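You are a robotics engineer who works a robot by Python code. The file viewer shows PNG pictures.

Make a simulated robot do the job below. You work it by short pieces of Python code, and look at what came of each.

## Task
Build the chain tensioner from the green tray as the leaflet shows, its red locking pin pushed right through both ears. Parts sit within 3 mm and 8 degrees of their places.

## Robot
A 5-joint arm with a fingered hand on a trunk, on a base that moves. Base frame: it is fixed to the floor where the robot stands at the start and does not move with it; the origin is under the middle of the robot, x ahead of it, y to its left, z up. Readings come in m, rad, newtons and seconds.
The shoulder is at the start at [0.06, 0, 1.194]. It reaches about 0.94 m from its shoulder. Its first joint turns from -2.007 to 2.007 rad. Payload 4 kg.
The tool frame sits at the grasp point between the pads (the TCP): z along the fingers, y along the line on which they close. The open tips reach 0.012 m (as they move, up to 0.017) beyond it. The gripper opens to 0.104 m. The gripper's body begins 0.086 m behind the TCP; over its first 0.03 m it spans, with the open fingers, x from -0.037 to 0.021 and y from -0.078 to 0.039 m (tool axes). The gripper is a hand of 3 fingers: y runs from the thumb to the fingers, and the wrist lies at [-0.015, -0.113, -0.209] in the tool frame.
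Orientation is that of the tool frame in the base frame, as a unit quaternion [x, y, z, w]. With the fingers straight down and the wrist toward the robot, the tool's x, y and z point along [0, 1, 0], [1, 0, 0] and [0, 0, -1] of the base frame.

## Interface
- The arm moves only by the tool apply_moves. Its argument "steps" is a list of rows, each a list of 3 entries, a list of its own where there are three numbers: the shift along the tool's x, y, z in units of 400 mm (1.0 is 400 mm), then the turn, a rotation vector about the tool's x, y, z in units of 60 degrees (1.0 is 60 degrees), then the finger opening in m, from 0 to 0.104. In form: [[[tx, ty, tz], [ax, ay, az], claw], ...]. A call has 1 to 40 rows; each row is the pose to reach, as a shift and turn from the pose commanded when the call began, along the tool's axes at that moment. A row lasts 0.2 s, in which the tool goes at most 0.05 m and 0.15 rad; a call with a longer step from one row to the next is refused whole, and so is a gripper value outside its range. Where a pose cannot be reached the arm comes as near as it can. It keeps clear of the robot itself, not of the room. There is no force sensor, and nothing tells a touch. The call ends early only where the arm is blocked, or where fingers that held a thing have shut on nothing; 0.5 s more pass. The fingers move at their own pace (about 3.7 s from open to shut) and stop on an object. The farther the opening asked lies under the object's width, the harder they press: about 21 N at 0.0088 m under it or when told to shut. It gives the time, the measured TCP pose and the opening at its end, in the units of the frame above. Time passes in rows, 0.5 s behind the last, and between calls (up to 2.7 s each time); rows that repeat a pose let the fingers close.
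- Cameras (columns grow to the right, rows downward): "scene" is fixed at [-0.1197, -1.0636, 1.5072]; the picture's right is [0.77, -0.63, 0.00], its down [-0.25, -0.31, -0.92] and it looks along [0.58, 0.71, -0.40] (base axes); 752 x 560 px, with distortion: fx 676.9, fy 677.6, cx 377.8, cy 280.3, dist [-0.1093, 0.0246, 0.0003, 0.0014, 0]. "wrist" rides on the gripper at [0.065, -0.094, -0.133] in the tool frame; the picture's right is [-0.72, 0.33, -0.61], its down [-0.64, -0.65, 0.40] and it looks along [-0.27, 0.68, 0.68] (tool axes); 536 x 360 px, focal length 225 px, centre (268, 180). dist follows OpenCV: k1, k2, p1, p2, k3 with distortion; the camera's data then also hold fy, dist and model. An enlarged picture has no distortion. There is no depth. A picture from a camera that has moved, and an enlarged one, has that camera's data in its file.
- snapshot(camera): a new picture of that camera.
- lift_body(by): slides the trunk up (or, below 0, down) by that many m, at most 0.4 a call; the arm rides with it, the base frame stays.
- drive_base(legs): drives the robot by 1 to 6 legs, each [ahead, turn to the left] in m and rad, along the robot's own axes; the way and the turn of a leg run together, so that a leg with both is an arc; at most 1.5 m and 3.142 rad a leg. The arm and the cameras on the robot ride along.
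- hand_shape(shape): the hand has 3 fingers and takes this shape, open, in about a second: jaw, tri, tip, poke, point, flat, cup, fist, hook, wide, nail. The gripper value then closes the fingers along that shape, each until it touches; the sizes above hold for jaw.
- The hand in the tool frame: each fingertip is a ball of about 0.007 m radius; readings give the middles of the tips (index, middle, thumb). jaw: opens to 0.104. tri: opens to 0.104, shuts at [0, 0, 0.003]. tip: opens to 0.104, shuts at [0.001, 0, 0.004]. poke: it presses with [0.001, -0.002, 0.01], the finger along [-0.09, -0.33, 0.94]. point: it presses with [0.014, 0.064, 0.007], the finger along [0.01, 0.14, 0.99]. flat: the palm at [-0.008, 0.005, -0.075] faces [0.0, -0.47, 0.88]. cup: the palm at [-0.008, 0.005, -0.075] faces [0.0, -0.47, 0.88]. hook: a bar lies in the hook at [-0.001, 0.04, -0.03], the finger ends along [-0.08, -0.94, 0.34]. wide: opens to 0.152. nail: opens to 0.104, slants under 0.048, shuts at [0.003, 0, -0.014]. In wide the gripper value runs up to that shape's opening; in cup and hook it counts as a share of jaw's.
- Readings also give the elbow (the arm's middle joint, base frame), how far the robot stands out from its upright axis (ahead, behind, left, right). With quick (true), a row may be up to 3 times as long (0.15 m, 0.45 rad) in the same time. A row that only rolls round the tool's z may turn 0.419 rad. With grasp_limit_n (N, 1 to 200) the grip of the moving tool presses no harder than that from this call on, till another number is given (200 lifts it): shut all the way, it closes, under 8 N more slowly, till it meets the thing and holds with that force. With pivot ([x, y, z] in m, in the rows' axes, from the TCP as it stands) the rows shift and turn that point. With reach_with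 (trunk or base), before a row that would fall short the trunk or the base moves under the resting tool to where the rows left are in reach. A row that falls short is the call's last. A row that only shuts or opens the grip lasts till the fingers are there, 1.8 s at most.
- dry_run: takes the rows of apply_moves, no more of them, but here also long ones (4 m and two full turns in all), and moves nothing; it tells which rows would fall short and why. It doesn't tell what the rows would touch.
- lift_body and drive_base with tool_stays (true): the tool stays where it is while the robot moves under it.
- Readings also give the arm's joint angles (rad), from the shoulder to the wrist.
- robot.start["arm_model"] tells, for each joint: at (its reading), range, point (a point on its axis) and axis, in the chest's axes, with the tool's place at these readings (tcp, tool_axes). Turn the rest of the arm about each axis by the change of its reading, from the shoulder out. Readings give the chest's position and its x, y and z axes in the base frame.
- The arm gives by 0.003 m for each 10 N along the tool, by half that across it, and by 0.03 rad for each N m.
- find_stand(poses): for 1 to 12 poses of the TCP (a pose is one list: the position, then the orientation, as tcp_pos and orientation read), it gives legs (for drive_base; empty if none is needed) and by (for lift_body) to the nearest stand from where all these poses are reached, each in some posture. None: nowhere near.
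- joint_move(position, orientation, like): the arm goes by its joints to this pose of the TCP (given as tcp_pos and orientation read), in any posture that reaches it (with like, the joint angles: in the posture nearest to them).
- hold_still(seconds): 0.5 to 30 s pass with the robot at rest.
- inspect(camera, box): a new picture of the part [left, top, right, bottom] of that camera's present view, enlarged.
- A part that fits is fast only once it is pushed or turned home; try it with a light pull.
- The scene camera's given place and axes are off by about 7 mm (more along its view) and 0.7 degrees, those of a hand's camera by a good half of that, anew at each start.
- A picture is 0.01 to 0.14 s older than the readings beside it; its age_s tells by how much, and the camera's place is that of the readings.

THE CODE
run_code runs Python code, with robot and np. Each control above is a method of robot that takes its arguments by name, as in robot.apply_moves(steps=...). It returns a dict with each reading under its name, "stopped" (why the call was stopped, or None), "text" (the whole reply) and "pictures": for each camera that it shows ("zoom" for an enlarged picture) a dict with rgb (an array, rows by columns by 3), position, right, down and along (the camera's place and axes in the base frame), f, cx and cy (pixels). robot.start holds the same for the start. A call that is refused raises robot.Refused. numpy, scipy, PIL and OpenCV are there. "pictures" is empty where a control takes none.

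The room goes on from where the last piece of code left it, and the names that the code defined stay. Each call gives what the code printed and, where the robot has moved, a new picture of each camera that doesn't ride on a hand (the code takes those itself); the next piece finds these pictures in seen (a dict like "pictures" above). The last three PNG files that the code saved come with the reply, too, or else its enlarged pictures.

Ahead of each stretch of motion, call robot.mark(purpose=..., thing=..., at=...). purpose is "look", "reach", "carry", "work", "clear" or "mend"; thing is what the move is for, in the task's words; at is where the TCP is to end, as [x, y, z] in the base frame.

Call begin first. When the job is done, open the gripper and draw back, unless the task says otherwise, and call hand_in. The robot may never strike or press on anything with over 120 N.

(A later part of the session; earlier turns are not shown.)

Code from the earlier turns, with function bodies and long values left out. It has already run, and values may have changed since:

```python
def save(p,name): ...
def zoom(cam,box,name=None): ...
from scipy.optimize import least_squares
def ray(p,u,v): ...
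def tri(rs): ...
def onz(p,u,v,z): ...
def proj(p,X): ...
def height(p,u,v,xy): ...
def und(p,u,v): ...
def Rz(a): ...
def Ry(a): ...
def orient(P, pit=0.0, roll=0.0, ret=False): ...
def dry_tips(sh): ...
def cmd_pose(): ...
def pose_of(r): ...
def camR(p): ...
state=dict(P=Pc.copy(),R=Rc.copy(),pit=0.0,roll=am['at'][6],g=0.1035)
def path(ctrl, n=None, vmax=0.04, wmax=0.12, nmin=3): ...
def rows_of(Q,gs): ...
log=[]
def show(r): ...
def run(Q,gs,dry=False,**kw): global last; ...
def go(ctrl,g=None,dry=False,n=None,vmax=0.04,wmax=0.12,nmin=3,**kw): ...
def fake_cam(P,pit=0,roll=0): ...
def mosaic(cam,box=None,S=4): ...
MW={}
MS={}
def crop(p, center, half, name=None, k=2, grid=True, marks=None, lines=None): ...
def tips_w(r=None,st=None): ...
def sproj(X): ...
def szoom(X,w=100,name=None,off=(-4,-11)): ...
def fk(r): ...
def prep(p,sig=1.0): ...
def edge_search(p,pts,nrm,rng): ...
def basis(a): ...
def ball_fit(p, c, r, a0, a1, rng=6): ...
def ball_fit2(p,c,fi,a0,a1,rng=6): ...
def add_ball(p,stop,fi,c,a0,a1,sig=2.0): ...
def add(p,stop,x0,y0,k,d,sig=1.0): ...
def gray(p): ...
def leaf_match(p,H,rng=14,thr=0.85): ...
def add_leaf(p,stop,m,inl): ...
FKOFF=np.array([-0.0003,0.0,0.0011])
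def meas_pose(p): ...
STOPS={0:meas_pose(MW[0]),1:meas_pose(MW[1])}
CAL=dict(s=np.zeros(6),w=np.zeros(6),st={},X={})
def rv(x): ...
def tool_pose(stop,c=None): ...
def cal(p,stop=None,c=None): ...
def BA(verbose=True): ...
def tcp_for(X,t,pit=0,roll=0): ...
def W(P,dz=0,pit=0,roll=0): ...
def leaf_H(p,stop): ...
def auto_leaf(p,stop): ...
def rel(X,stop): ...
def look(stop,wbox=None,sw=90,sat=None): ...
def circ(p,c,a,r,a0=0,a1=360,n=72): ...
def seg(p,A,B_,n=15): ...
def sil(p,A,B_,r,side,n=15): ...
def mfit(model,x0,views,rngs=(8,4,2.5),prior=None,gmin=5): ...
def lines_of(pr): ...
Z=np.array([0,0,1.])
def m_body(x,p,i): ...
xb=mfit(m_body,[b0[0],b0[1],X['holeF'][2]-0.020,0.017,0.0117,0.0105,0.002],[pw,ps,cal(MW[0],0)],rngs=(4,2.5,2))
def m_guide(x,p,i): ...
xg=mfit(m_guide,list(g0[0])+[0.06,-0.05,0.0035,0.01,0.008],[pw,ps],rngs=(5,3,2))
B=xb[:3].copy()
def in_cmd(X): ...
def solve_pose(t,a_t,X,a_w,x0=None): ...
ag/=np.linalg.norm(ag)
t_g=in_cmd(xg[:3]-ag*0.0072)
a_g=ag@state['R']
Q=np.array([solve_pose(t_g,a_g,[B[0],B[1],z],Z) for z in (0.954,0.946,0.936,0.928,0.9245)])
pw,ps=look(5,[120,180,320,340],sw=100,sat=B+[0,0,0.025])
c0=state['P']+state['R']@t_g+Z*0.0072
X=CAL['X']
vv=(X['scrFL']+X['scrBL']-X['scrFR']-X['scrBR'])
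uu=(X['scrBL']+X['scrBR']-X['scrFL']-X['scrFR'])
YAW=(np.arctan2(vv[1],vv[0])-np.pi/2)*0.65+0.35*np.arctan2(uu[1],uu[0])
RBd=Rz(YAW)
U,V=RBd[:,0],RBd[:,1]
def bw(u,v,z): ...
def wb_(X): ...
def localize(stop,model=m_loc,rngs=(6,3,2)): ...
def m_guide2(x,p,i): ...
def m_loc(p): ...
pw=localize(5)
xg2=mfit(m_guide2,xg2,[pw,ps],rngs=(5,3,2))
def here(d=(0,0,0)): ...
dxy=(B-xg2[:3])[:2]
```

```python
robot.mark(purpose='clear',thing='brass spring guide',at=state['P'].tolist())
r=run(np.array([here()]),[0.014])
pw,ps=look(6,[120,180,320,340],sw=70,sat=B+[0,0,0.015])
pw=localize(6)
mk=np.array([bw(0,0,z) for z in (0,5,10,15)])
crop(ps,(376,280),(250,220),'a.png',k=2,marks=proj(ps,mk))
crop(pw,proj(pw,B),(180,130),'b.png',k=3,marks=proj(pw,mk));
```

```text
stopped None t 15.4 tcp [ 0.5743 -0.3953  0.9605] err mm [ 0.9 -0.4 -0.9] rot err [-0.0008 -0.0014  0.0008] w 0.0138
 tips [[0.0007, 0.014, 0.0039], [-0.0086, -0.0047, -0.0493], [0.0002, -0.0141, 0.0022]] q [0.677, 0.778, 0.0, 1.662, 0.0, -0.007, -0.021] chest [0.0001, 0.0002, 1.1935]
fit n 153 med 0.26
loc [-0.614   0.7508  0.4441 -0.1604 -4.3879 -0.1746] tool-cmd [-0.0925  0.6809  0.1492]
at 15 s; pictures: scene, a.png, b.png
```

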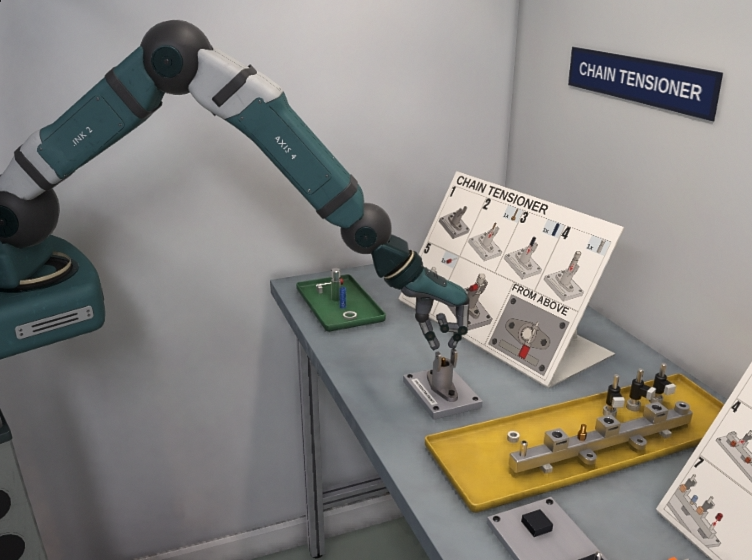

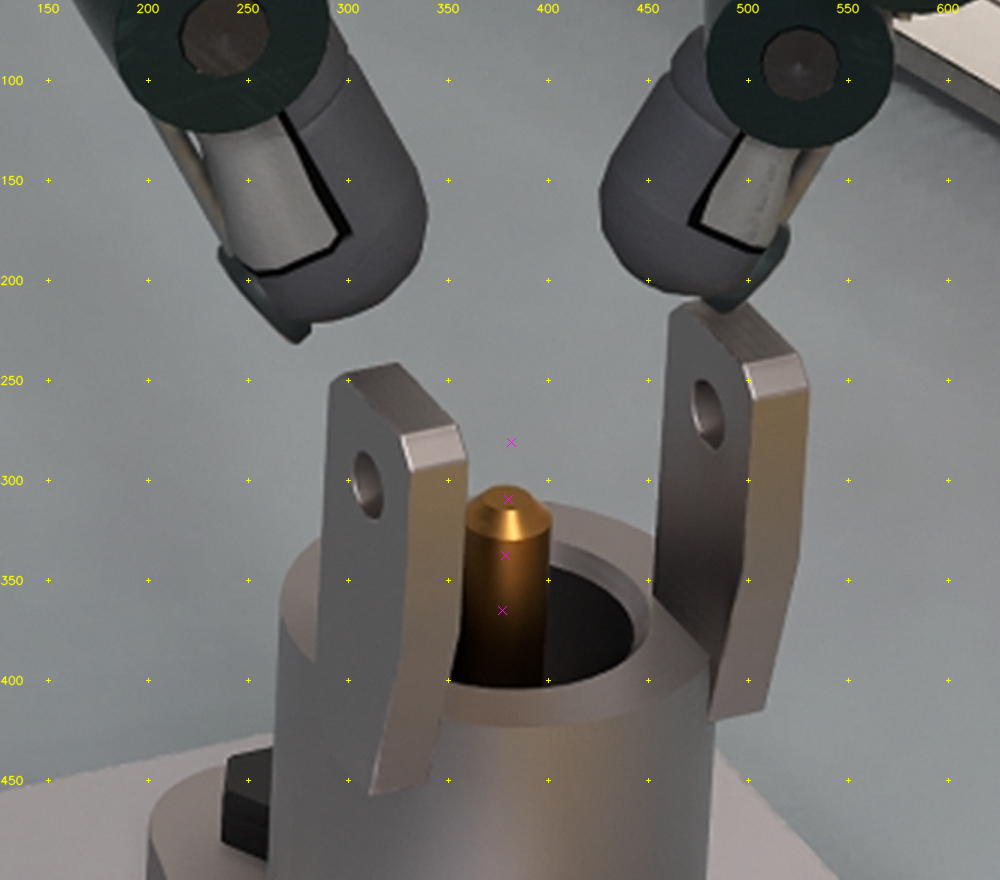

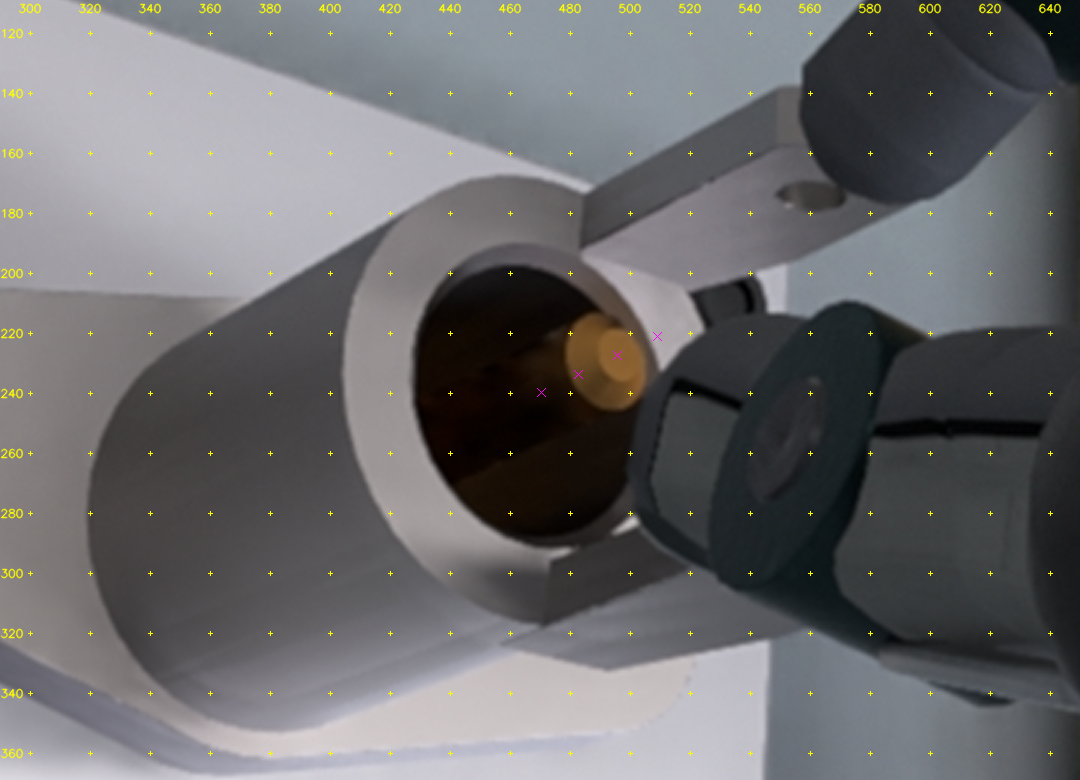

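```python
vs=[cal(MS[0],0),cal(MW[1],1),cal(MW[2],2)]
def m_spr(x,p,i):
    c=np.array([x[0],x[1],0.8645]);return [sil(p,c+Z*.004,c+Z*.04,x[2],s,30) for s in(1,-1)]
xs=mfit(m_spr,[*CAL['X']['sT'][:2],0.0063],vs,rngs=(4,2.5));print(xs)
def m_pl(x,p,i):
    c=x[:3];return [sil(p,c-Z*.003,c-Z*.015,x[3],s,12) for s in(1,-1)]+[circ(p,c-Z*.0015,Z,x[3],*[(170,200),(190,360),(215,380)][i]),circ(p,c,Z,x[3]-.0015,*[(30,150),(20,180),(40,200)][i]),
       circ(p,c-Z*x[4],Z,x[3],*[(15,165),(30,170),(60,190)][i]),circ(p,c-Z*x[5],Z,x[3],*[(15,165),(30,170),(60,190)][i]),circ(p,c-Z*x[6],Z,x[3],*[(70,165),(60,170),(70,200)][i])]
xp=mfit(m_pl,[*CAL['X']['plT'],0.01,0.0155,0.0235,0.069],vs,rngs=(4,2.5));print(xp)
def pin_axis(x): return np.array([np.cos(x[4])*np.cos(x[3]),np.cos(x[4])*np.sin(x[3]),np.sin(x[4])])
def m_pin0(x,p,i):
    c=x[:3];a=pin_axis(x)  # c: centre of the head's front face, a: toward the tip
    if i==0: return [sil(p,c+a*.010,c+a*.030,.002,s,15) for s in(1,-1)]+[circ(p,c-a*.0195,a,.0066,-60,60)]
    return [sil(p,c+a*.006,c+a*.030,.002,s,15) for s in(1,-1)]+[sil(p,c-a*.002,c-a*.018,.007,s,12) for s in(1,-1)]+[circ(p,c-a*.0195,a,.0066,-70,10)]
xq=mfit(m_pin0,[*(CAL['X']['pinT']+U*0.042),YAW+np.pi,0],vs,rngs=(5,3,2));print(xq,np.degrees(xq[3:]))
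ims=[]
for i,(p,c,h,k) in enumerate(zip(vs,[(1170,850),(400,490),(620,620)],[(160,150),(240,170),(320,270)],[3,2.2,1.7])):
    crop(p,c,h,'abc'[i]+'.png',k=k,grid=False,lines=lines_of(m_spr(xs,p,i)+m_pl(xp,p,i)+m_pin0(xq,p,i)),marks=proj(p,[xq[:3]+pin_axis(xq)*.042]))
```

```text
fit n 178 med 0.47
[ 0.6342 -0.0361  0.0064]
fit n 364 med 0.25
[0.6468 0.005  0.9341 0.01   0.0156 0.0244 0.0689]
fit n 124 med 0.21
[ 0.6732  0.0493  0.8797  2.8404 -0.01  ] [162.7411  -0.5755]
at 15 s; pictures: a.png, b.png, c.png
```

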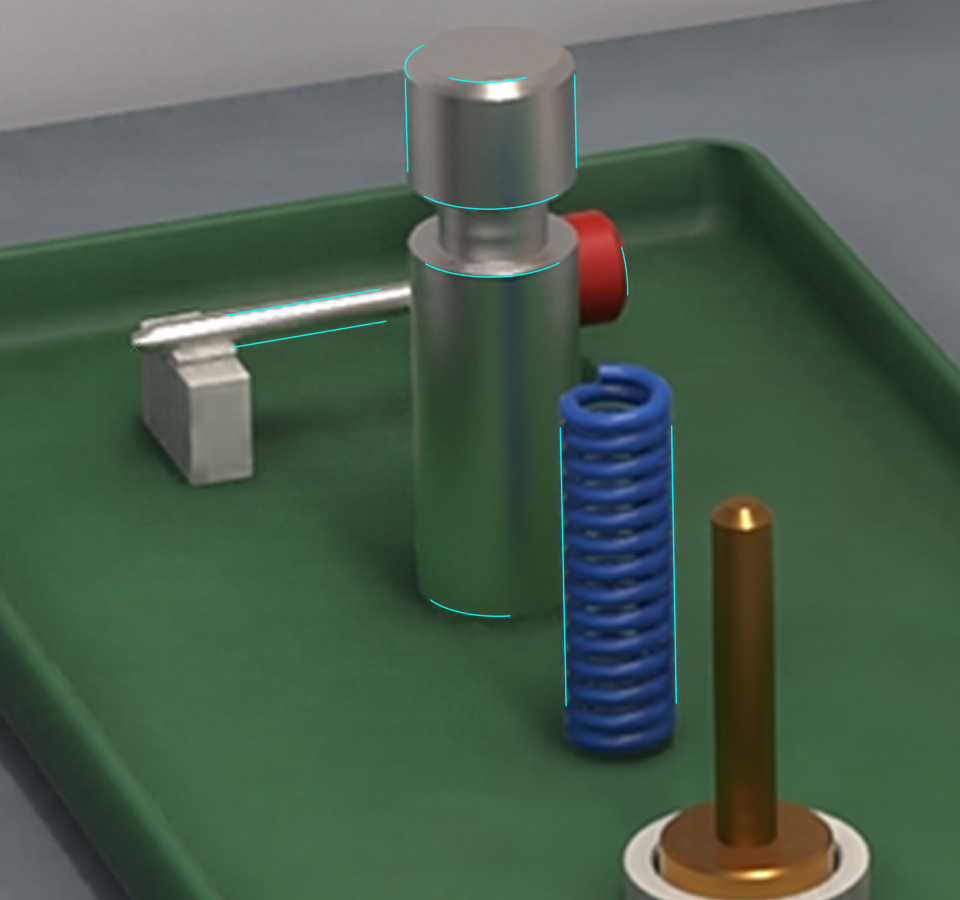

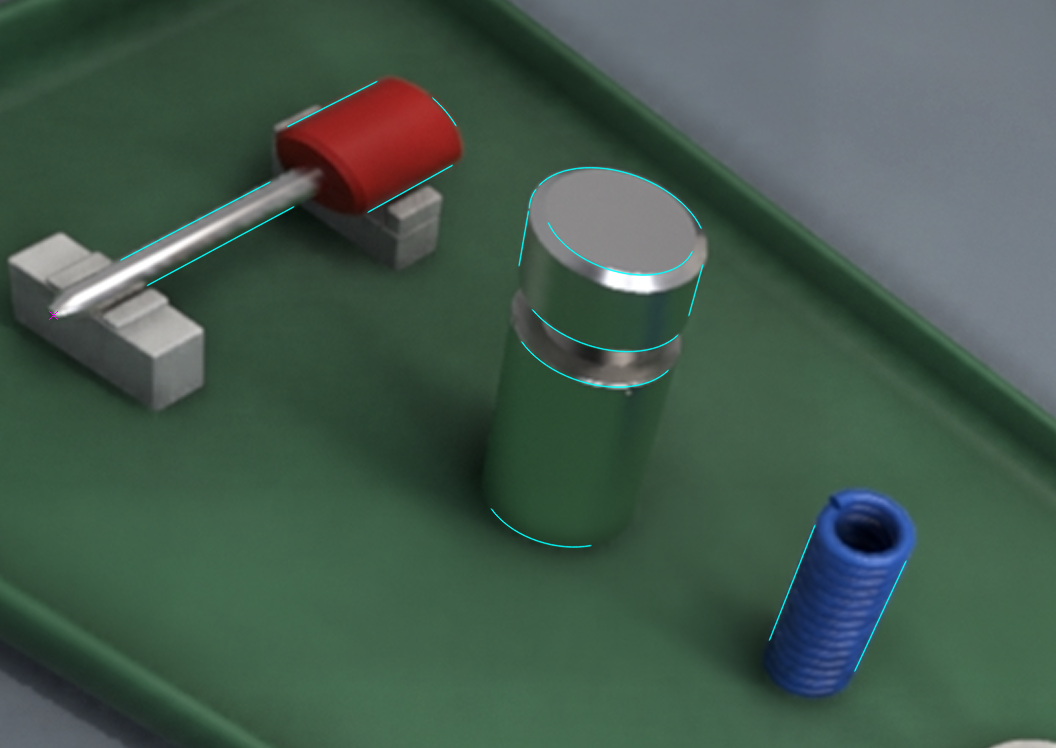

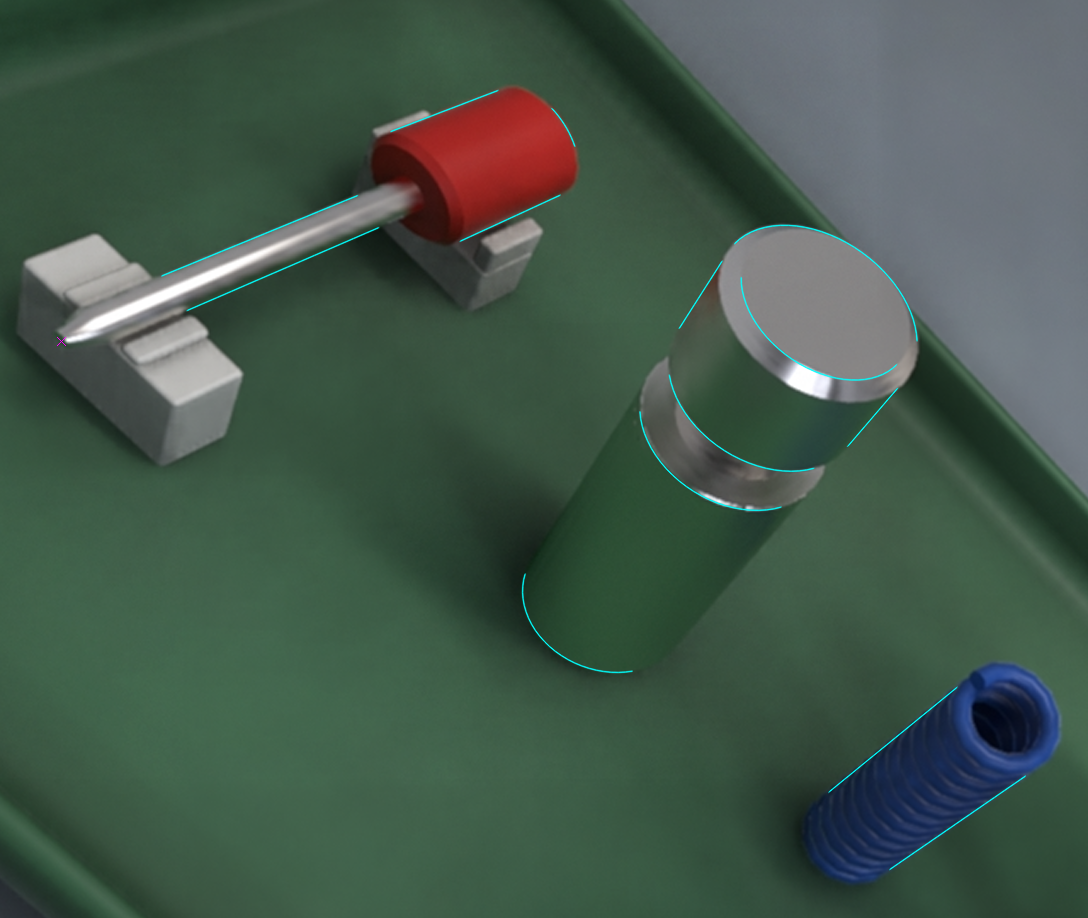

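```python
ST=np.array([xs[0],xs[1],0.9085]);pit=-0.04
Ps=tcp_for(ST-[0,0,0.0055],[0.0008,0.0011,0.0033],pit,0);print(Ps)
robot.mark(purpose='reach',thing='blue spring',at=Ps.tolist())
P0=state['P'].copy()
r=go([here([0,0,0.045]),(0.61,-0.2,1.0,pit,0),W(Ps,0.075,pit),W(Ps,0.025,pit),W(Ps,0,pit)],g=0.025,vmax=0.038)
MW[7]=mosaic('wrist',[0,0,440,360]);STOPS[7]=meas_pose(MW[7]);MS[7]=szoom(state['P']+[0,0,-0.01],90)
auto_leaf(MW[7],7)
pw,ps=cal(MW[7],7),cal(MS[7],7)
def m_tray(p): return m_pl(xp,p,2)+m_pin0(xq,p,2)+m_spr(xs,p,2)
pw=localize(7,m_tray,rngs=(8,4,2))
mk=np.vstack([tips_w(),ST])
print('spring top in tool',rel(ST,7))
crop(ps,(376,280),(200,180),'a.png',k=2.5,marks=proj(ps,mk))
crop(pw,(800,800),(400,300),'b.png',k=1.5,marks=proj(pw,mk),lines=lines_of(m_tray(pw)));
```

```text
[ 0.6329 -0.0368  0.9063]
stopped None t 18.8 tcp [ 0.6331 -0.0349  0.9068] err mm [0.2 1.9 0.5] rot err [0.0004 0.0018 0.0014] w 0.0253
 tips [[0.0001, 0.0192, 0.005], [-0.0093, -0.0036, -0.0472], [0.0002, -0.0205, 0.0031]] q [0.089, 0.768, 0.0, 1.916, 0.0, -0.227, 0.0] chest [-0.0, 0.0003, 1.1935]
6 5
few 4
fit n 245 med 0.29
loc [-0.4373  0.1067 -0.0558  0.3942 -1.4873 -0.0034] tool-cmd [-0.3125  1.127   0.1838]
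spring top in tool [-0.0003  0.0017 -0.002 ]
at 19 s; pictures: scene, a.png, b.png
```

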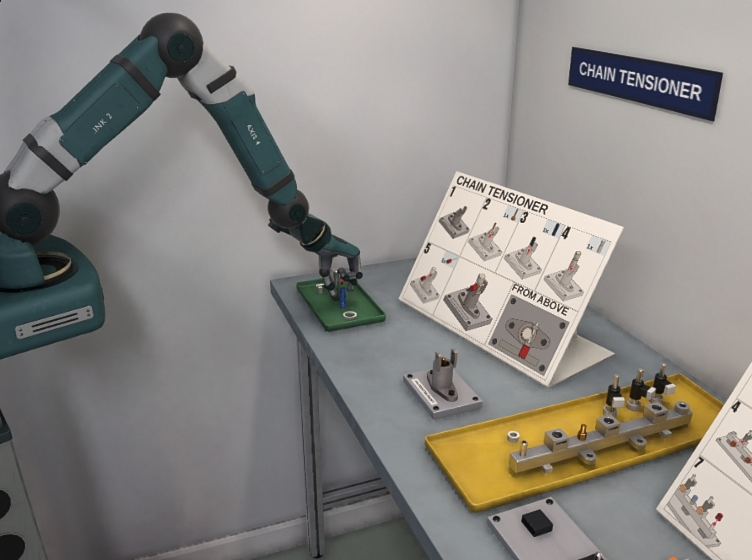

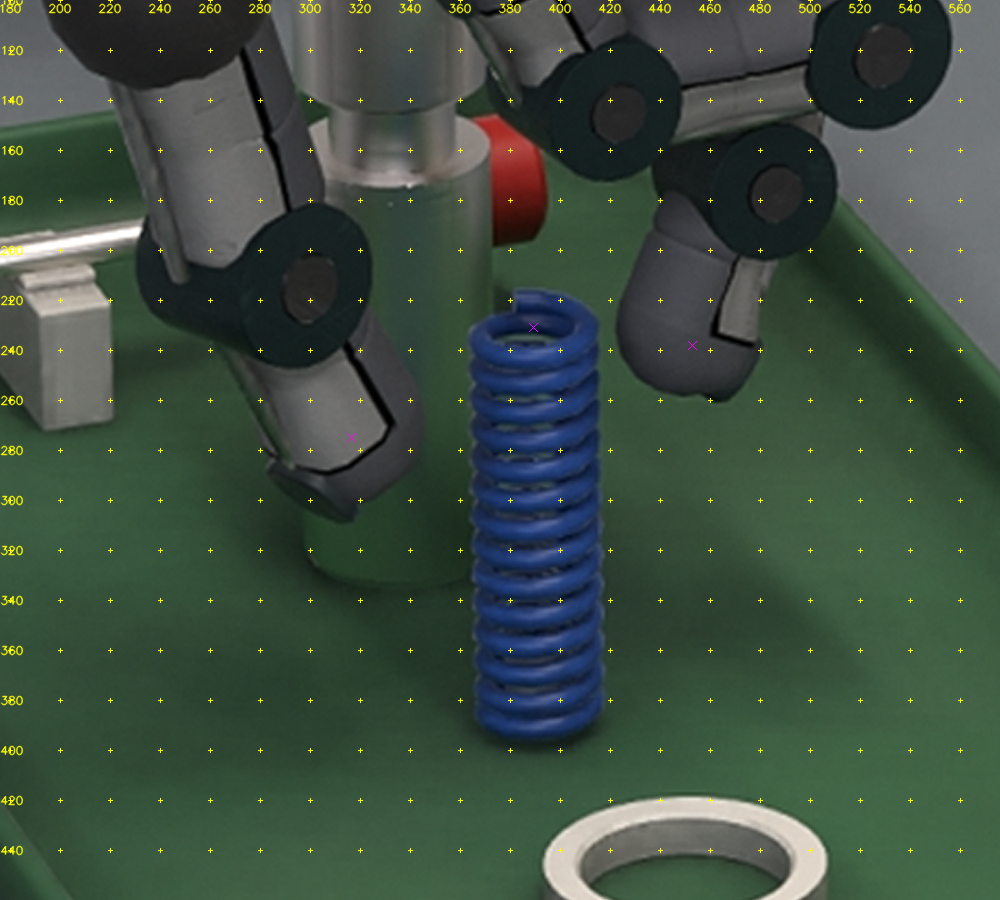

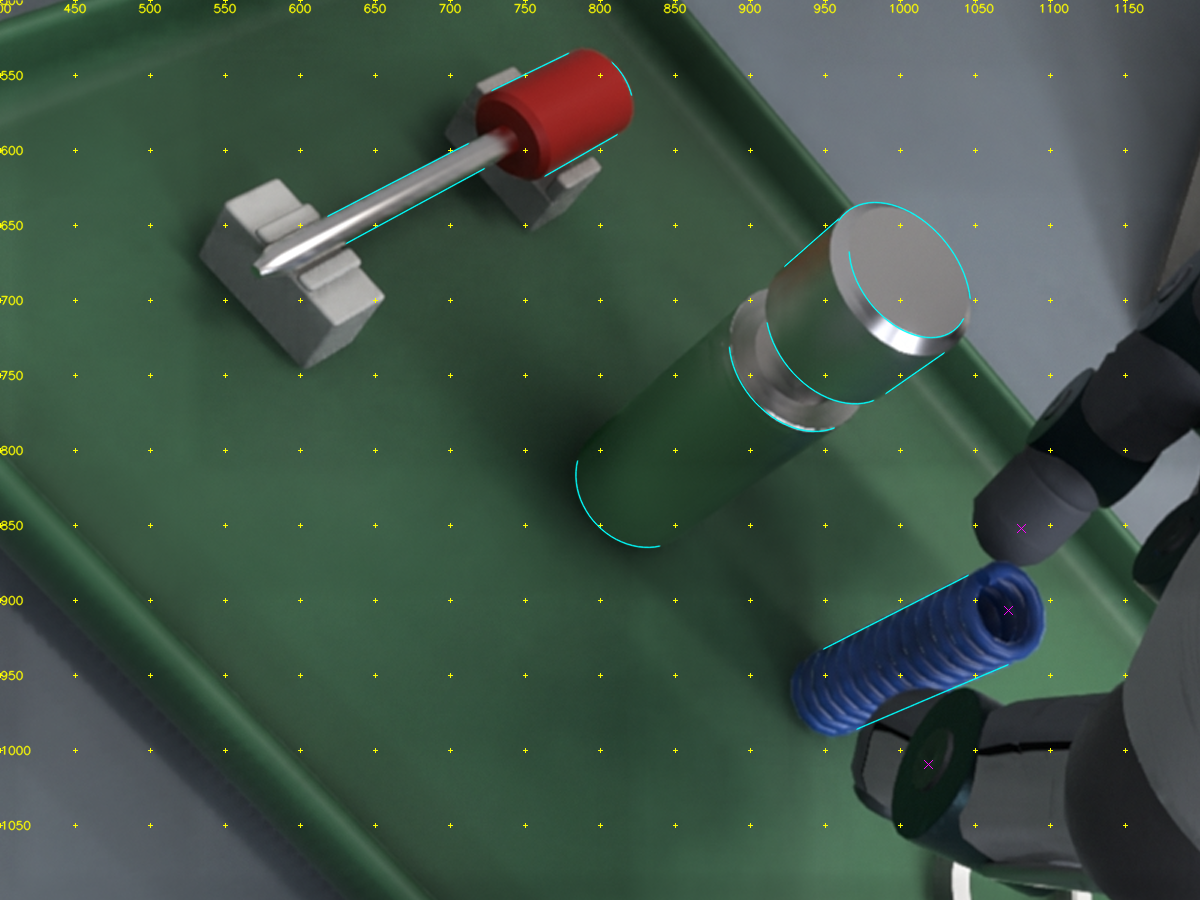

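```python
def tips_seen(stop,arcs={('scene',0):(95,205),('scene',2):(-25,80),('wrist',0):(100,220),('wrist',2):(165,275)},fis=(0,2)):
    out={}
    for fi in fis:
        rs=[]
        for p in (MS[stop],MW[stop]):
            q=cal(p,stop);P,R=tool_pose(stop);c=proj(q,P+R@np.array(p['read']['fingertips'][fi]))
            x,e=ball_fit2(p,c,fi,*arcs[(p['cam'],fi)],rng=8);rs.append(ray(q,*x))
        X,e=tri(rs);out[fi]=X;print(fi,X,'gap',round(e[0]*2e3,2),'tool',rel(X,stop)*1e3)
    return out
T=tips_seen(7)
dv=(T[0]-T[2])/np.linalg.norm(T[0]-T[2]);mid=(T[0]+T[2])/2+dv*0.0006;print('mid-spring',(mid-ST)*1e3,dv)
T2=tips_seen(2)
```

```text
0 [ 0.6522 -0.037   0.9035] gap 0.15 tool [ 0.4528 19.5946  3.6962]
2 [ 0.6125 -0.0331  0.9037] gap 0.95 tool [  0.8286 -20.2962   1.8769]
mid-spring [-1.194   1.0435 -4.864 ] [ 0.9951 -0.0985 -0.0053]
0 [ 0.6395 -0.0792  0.9101] gap 0.52 tool [ 1.1607 17.2288  3.7849]
2 [ 0.6045 -0.074   0.9109] gap 0.43 tool [  0.6985 -18.1564   2.8167]
at 19 s; pictures: none, as the robot has not moved
```

```python
q=here([0.0010,-0.0011,-0.0007])
r=run(np.array([q,q]),[0.021,0.0],grasp_limit_n=7)
pw,ps=look(8)
pw=localize(8,lambda p:m_pl(xp,p,2),rngs=(8,4,2))
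crop(ps,(376,250),(180,160),'a.png',k=2.5,lines=lines_of(m_spr(xs,ps,0)))
crop(pw,proj(pw,state['P']-[0,0,0.02]),(150,120),'b.png',k=3,lines=lines_of(m_spr(xs,pw,0)));
```

```text
stopped None t 20.5 tcp [ 0.6336 -0.0365  0.9047] err mm [-0.3  1.4 -0.9] rot err [0.0004 0.0018 0.0031] w 0.0055
 tips [[0.0009, 0.0105, 0.0058], [-0.0092, -0.0026, -0.0517], [-0.0006, -0.0127, 0.003]] q [0.089, 0.768, 0.0, 1.913, 0.0, -0.225, -0.002] chest [0.0001, 0.0003, 1.1935]
fit n 154 med 0.24
loc [-0.0186  0.5486 -0.212   0.2221  0.01    0.0081] tool-cmd [-0.0022  1.7134  0.0191]
at 20 s; pictures: scene, a.png, b.png
```

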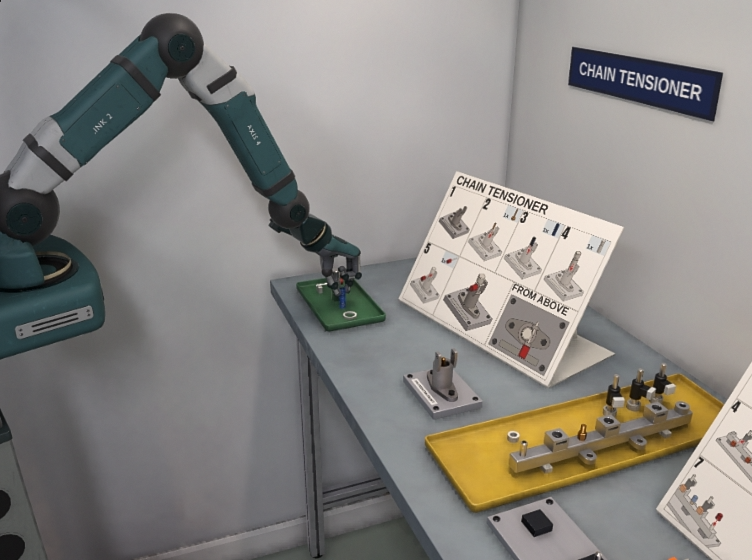

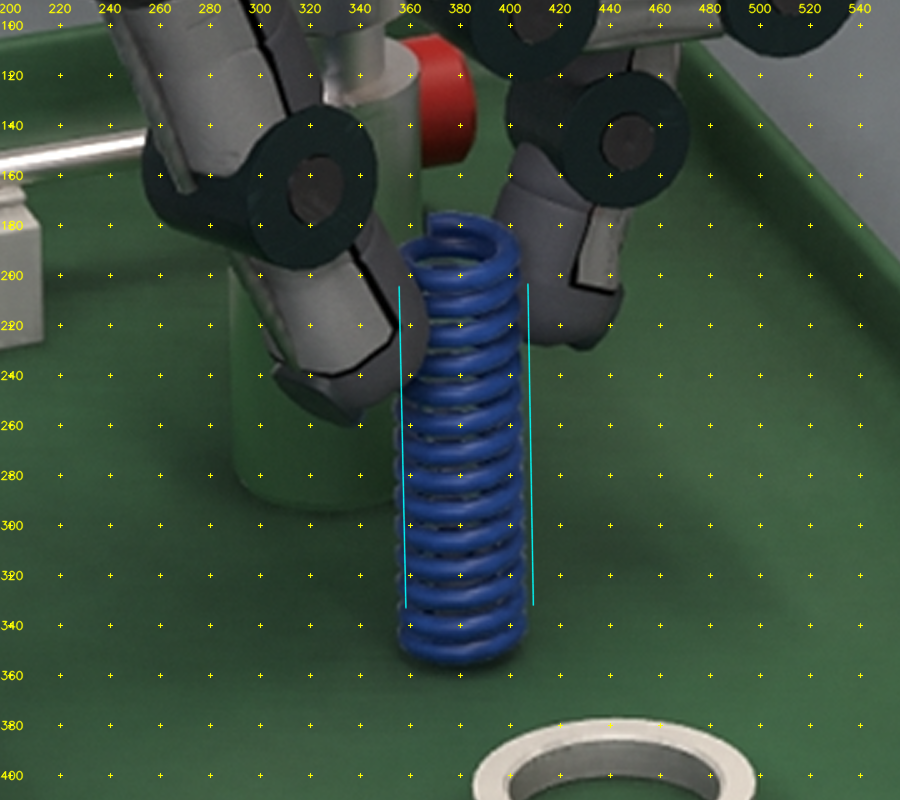

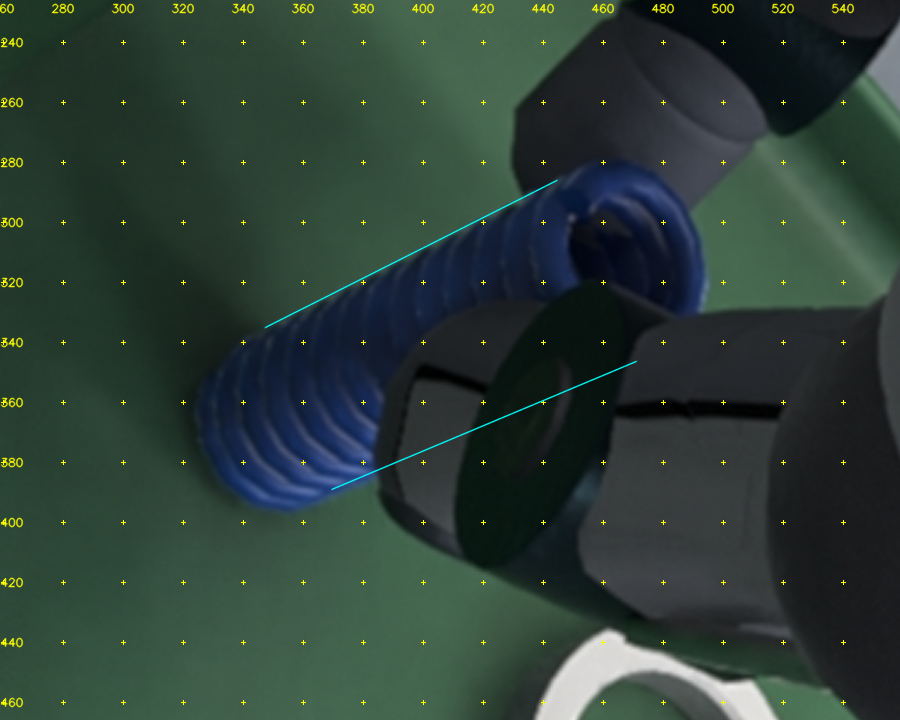

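```python
pit=state['pit']
Pb=tcp_for([B[0],B[1],0.937],[0.0007,-0.001,0.041],pit,0);print(Pb)
robot.mark(purpose='carry',thing='blue spring',at=[Pb[0],Pb[1],0.962])
def lift_path(ctrl,first=(0.004,0.014),**kw):
    Q1=np.array([here([0,0,z]) for z in first]);sv=dict(state);state['P']=Q1[-1,:3]
    Q2=path(ctrl,**kw);state.update(sv);return np.vstack([Q1,Q2])
Q=lift_path([here([0,0,0.10]),(Pb[0]+0.02,Pb[1]+0.14,1.035,pit,0),W(Pb,0.06,pit),W(Pb,0.025,pit),W(Pb,0,pit)],first=(0.004,),vmax=0.036);print(Q[-6:,:3])
r=run(Q,[0.0]*len(Q))
pw,ps=look(9,[120,180,320,340],sw=90,sat=B+[0,0,0.03])
pw=localize(9)
c0=state['P']+state['R']@np.array([0.0007,-0.001,0.041])
def m_spr2(x,p,i):
    c=np.array([x[0],x[1],c0[2]]);a=np.array([x[2],x[3],1]);a/=np.linalg.norm(a)
    if p['cam']=='scene': return [sil(p,c+a*0.012,c+a*0.028,.0064,1,25),sil(p,c+a*0.003,c+a*0.028,.0064,-1,35)]
    return [sil(p,c+a*0.002,c+a*0.036,.0064,-1,35),sil(p,c+a*0.001,c+a*0.008,.0064,1,10)]
xs2=mfit(m_spr2,list(c0[:2])+[0,0],[pw,ps],rngs=(8,4,2));print(xs2,wb_([*xs2[:2],c0[2]]))
mk=np.array([[*xs2[:2],c0[2]],bw(0,0,10)])
crop(ps,(376,280),(180,220),'a.png',k=2.3,lines=lines_of(m_spr2(xs2,ps,1)),marks=proj(ps,mk))
crop(pw,proj(pw,c0),(180,130),'b.png',k=3,lines=lines_of(m_spr2(xs2,pw,0)+m_loc(pw)),marks=proj(pw,mk));
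```

```text
[ 0.5744 -0.3951  0.978 ]
[[ 0.5857 -0.3164  1.0363]
 [ 0.5805 -0.3526  1.0362]
 [ 0.5754 -0.388   1.0297]
 [ 0.5744 -0.3951  1.0024]
 [ 0.5744 -0.3951  0.9841]
 [ 0.5744 -0.3951  0.978 ]]
stopped None t 24.3 tcp [ 0.574  -0.3948  0.9781] err mm [-0.4  0.3  0.1] rot err [0.0013 0.0021 0.0007] w 0.0078
 tips [[0.0002, 0.0104, 0.0035], [-0.0094, -0.0023, -0.0583], [0.0009, -0.0135, 0.0035]] q [0.679, 0.749, 0.0, 1.644, 0.0, 0.065, -0.002] chest [0.0001, 0.0002, 1.1935]
fit n 182 med 0.25
loc [-0.6418  0.9685  0.6151 -0.1683 -3.1942 -0.2151] tool-cmd [-0.9674  1.0134  0.8064]
fit n 57 med 0.43
[ 0.5751 -0.3954 -0.1064  0.278 ] [-0.0909 -0.4669 15.3974]
at 24 s; pictures: scene, a.png, b.png
```

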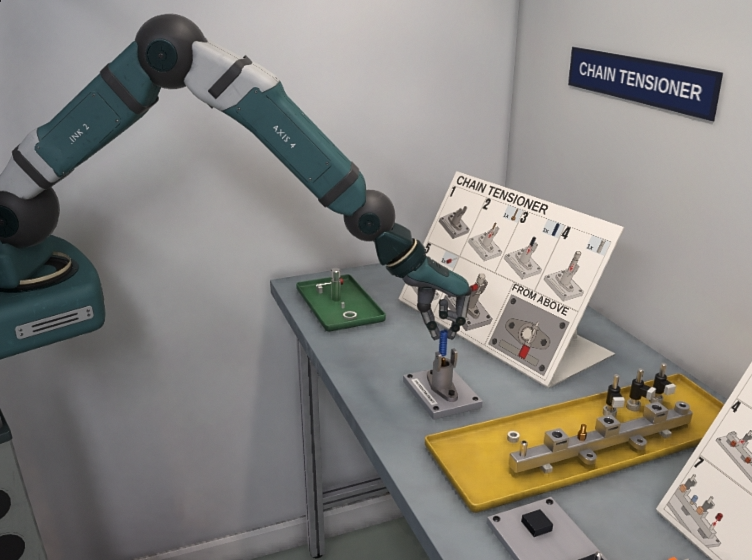

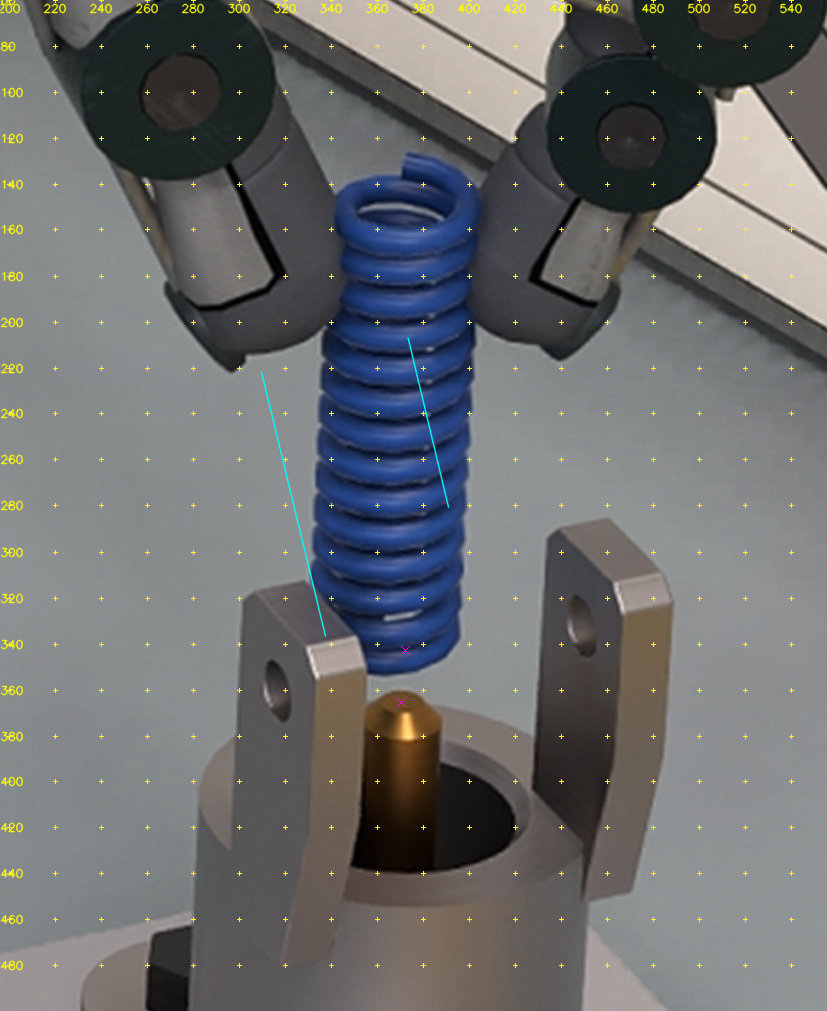

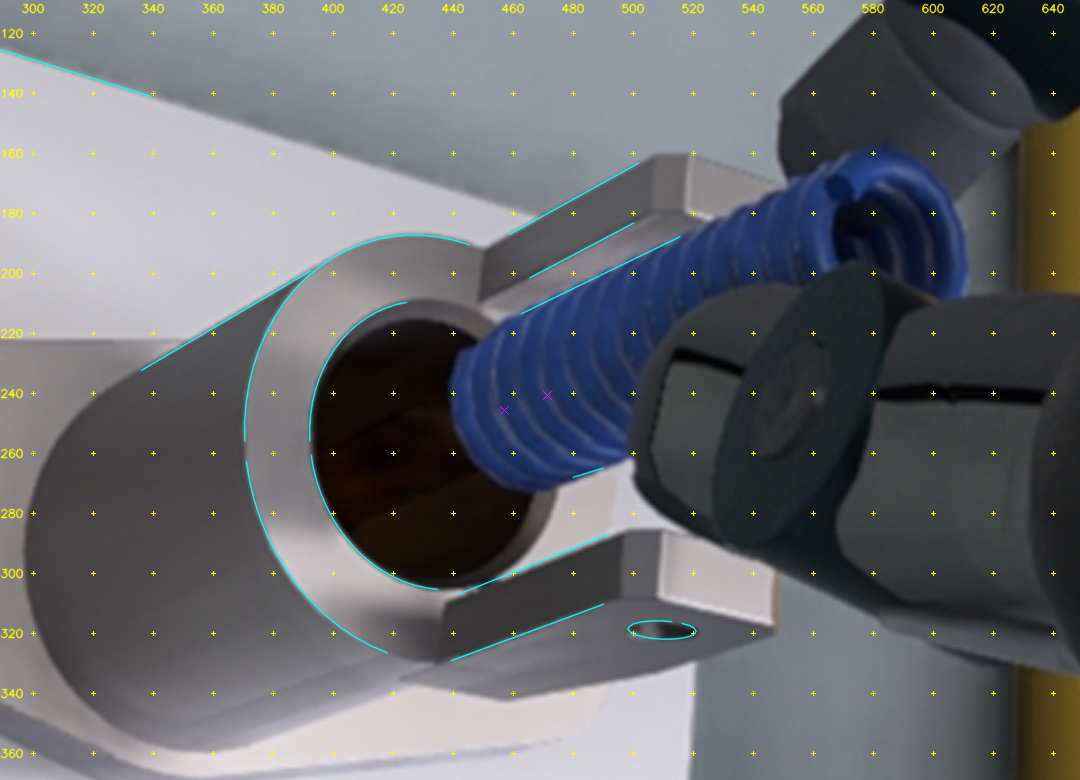

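```python
g0=tri([ray(ps,363,337),ray(pw,467,243)]);print(g0,wb_(g0[0]))
c0=g0[0]
xs2=mfit(m_spr2,list(c0[:2])+[0,0],[pw,ps],rngs=(6,4,2),prior=np.array([.002,.002,.05,.05]));print(xs2,wb_([*xs2[:2],c0[2]]))
mk=np.array([[*xs2[:2],c0[2]],bw(0,0,10)])
crop(ps,(376,280),(140,170),'a.png',k=2.3,lines=lines_of(m_spr2(xs2,ps,1)),marks=proj(ps,mk))
crop(pw,proj(pw,c0),(150,100),'b.png',k=3,lines=lines_of(m_spr2(xs2,pw,0)+m_loc(pw)),marks=proj(pw,mk));
for st,rr in log: print(round(-orient(st['P'],st['pit'],st['roll'],True)[1],4),rr['joint angles'][0],round(st['roll'],4),rr['joint angles'][6],((fk(rr)[0]+FKOFF-st['P'])@st['R']*1e3).round(1))
```

```text
(array([ 0.5744, -0.3935,  0.9378]), [np.float64(9.624990874840366e-05), np.float64(9.624990874849291e-05)]) [-1.3085  1.1619 16.1805]
fit n 105 med 0.28
[ 0.5744 -0.3933 -0.0112 -0.0127] [-1.4132  1.319  16.1805]
0.3509 0.351 0.0 0.005 [ 0.3  0.4 -0.3]
0.1634 0.164 0.0 -0.002 [-0.2  0.4  0.4]
0.1647 0.164 0.0 -0.002 [ 0.6 -0.1  0.2]
0.6773 0.677 0.0 0.0 [ 0.1 -0.2 -0.6]
0.6785 0.677 -0.0201 -0.021 [ 0.9  0.3 -0.8]
0.6778 0.677 -0.0201 -0.021 [ 0.4  0.4 -0. ]
0.6778 0.677 -0.0201 -0.021 [ 0.6  0.4 -0. ]
0.0905 0.089 0.0 0.0 [ 1.1  0.  -0.2]
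0.0922 0.089 0.0 -0.002 [ 2.1  0.2 -1.5]
0.6782 0.679 0.0 -0.002 [-0.5 -0.3 -0.5]
at 24 s; pictures: a.png, b.png
```

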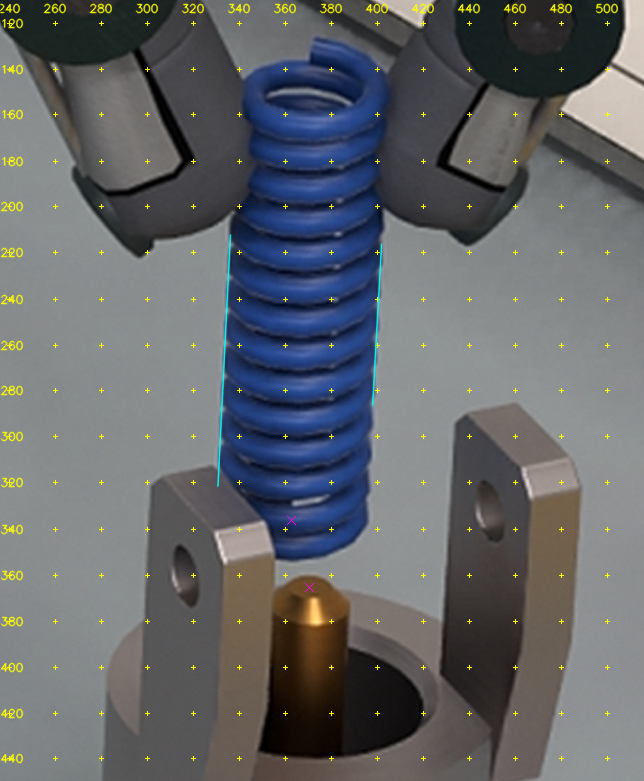

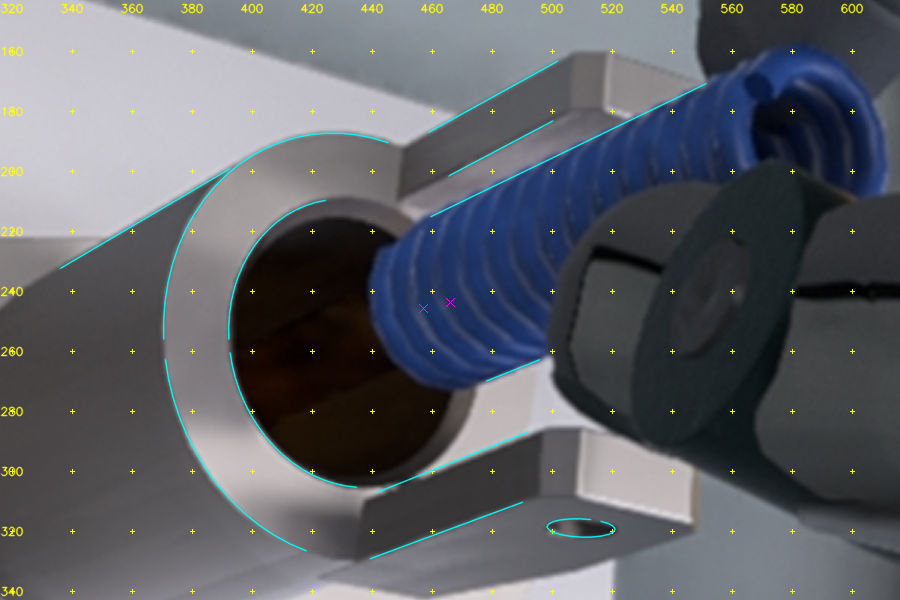

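```python
dxy=B[:2]-xs2[:2];print(dxy)
r=run(np.array([here([*dxy,-0.001]),here([*dxy,-0.004]),here([*dxy,-0.008]),here([*dxy,-0.013]),here([*dxy,-0.0165])]),[0.0]*5)
pw,ps=look(10,[120,180,320,340],sw=90,sat=B+[0,0,0.02])
pw=localize(10)
c0=np.array([B[0],B[1],c0[2]-0.0165])
crop(ps,(376,280),(180,200),'a.png',k=2.3,lines=lines_of(m_spr2([*B[:2],0,0],ps,1)))
crop(pw,proj(pw,c0+[0,0,.015]),(150,110),'b.png',k=3,lines=lines_of(m_spr2([*B[:2],0,0],pw,0)+m_loc(pw)));
```

```text
[ 0.001  -0.0017]
stopped None t 25.7 tcp [ 0.5757 -0.3955  0.9605] err mm [ 0.4  1.3 -1. ] rot err [0.0013 0.0021 0.0018] w 0.0077
 tips [[0.0002, 0.0104, 0.0035], [-0.0094, -0.0023, -0.0583], [-0.0006, -0.0132, 0.0033]] q [0.679, 0.785, 0.0, 1.634, 0.0, 0.038, -0.002] chest [0.0002, 0.0001, 1.1935]
fit n 176 med 0.26
loc [-0.857   1.215   0.3717 -0.1396 -2.248  -0.3312] tool-cmd [-0.7303  1.7216  0.2857]
Traceback (most recent call last):
  File "code32", line 7, in <module>
    crop(ps,(376,280),(180,200),'a.png',k=2.3,lines=lines_of(m_spr2([*B[:2],0,0],ps,1)))
                                                             ~~~~~~^^^^^^^^^^^^^^^^^^^
  File "code30", line 14, in m_spr2
    c=np.array([x[0],x[1],c0[2]]);a=np.array([x[2],x[3],1]);a/=np.linalg.norm(a)
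                                                            ^^^^^^^^^^^^^^^^^^^^
numpy._core._exceptions._UFuncOutputCastingError: Cannot cast ufunc 'divide' output from dtype('float64') to dtype('int64') with casting rule 'same_kind'
at 26 s; pictures: scene, 242_zoom.png, 243_zoom.png, 244_zoom.png
```

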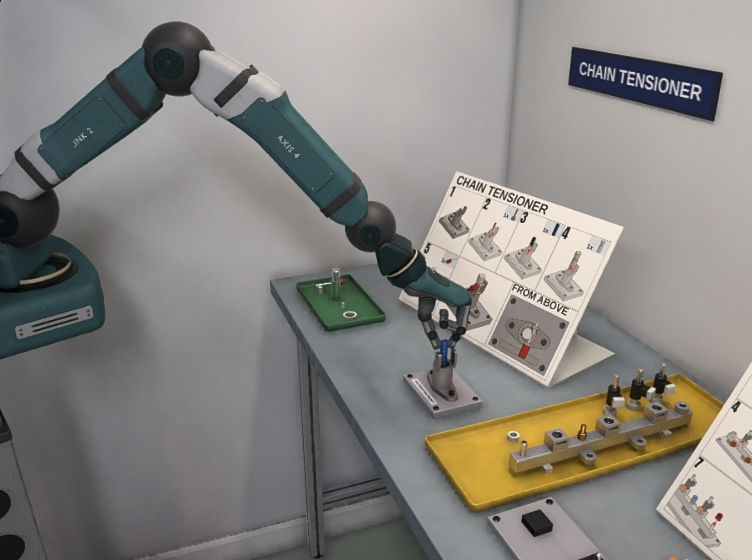

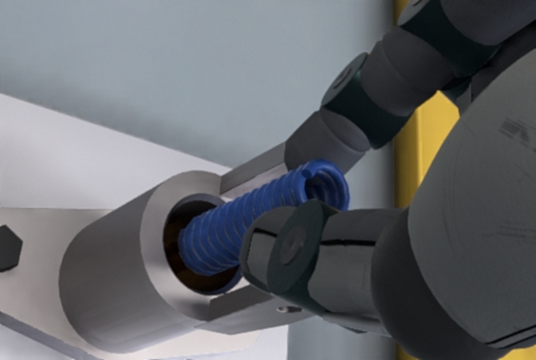

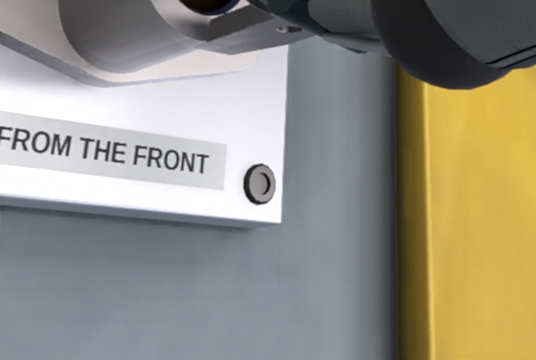

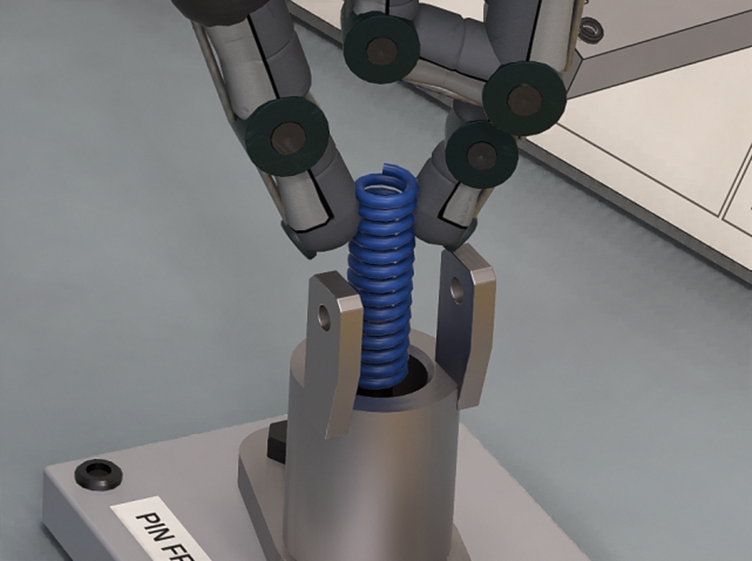

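```python
robot.mark(purpose='clear',thing='blue spring',at=state['P'].tolist())
r=run(np.array([here()]),[0.019])
pw,ps=look(11,[120,180,320,340],sw=70,sat=B+[0,0,0.015])
pw=localize(11)
mk=np.array([bw(0,0,z) for z in (0,5,10,15)])
crop(ps,(376,280),(250,220),'a.png',k=2,marks=proj(ps,mk))
crop(pw,proj(pw,B),(150,110),'b.png',k=3,marks=proj(pw,mk));
```

```text
stopped None t 27.0 tcp [ 0.5757 -0.3955  0.961 ] err mm [ 0.4  1.3 -0.5] rot err [ 0.0031 -0.0016  0.0019] w 0.0186
 tips [[-0.0001, 0.0159, 0.0045], [-0.0091, -0.0036, -0.0498], [-0.0009, -0.0178, 0.0026]] q [0.679, 0.785, 0.0, 1.634, 0.0, 0.038, -0.002] chest [-0.0, 0.0002, 1.1935]
fit n 150 med 0.24
loc [-0.6117  1.0482  0.8381 -0.1256 -2.1222 -0.192 ] tool-cmd [-0.5517  1.5881  0.9188]
at 27 s; pictures: scene, a.png, b.png
```

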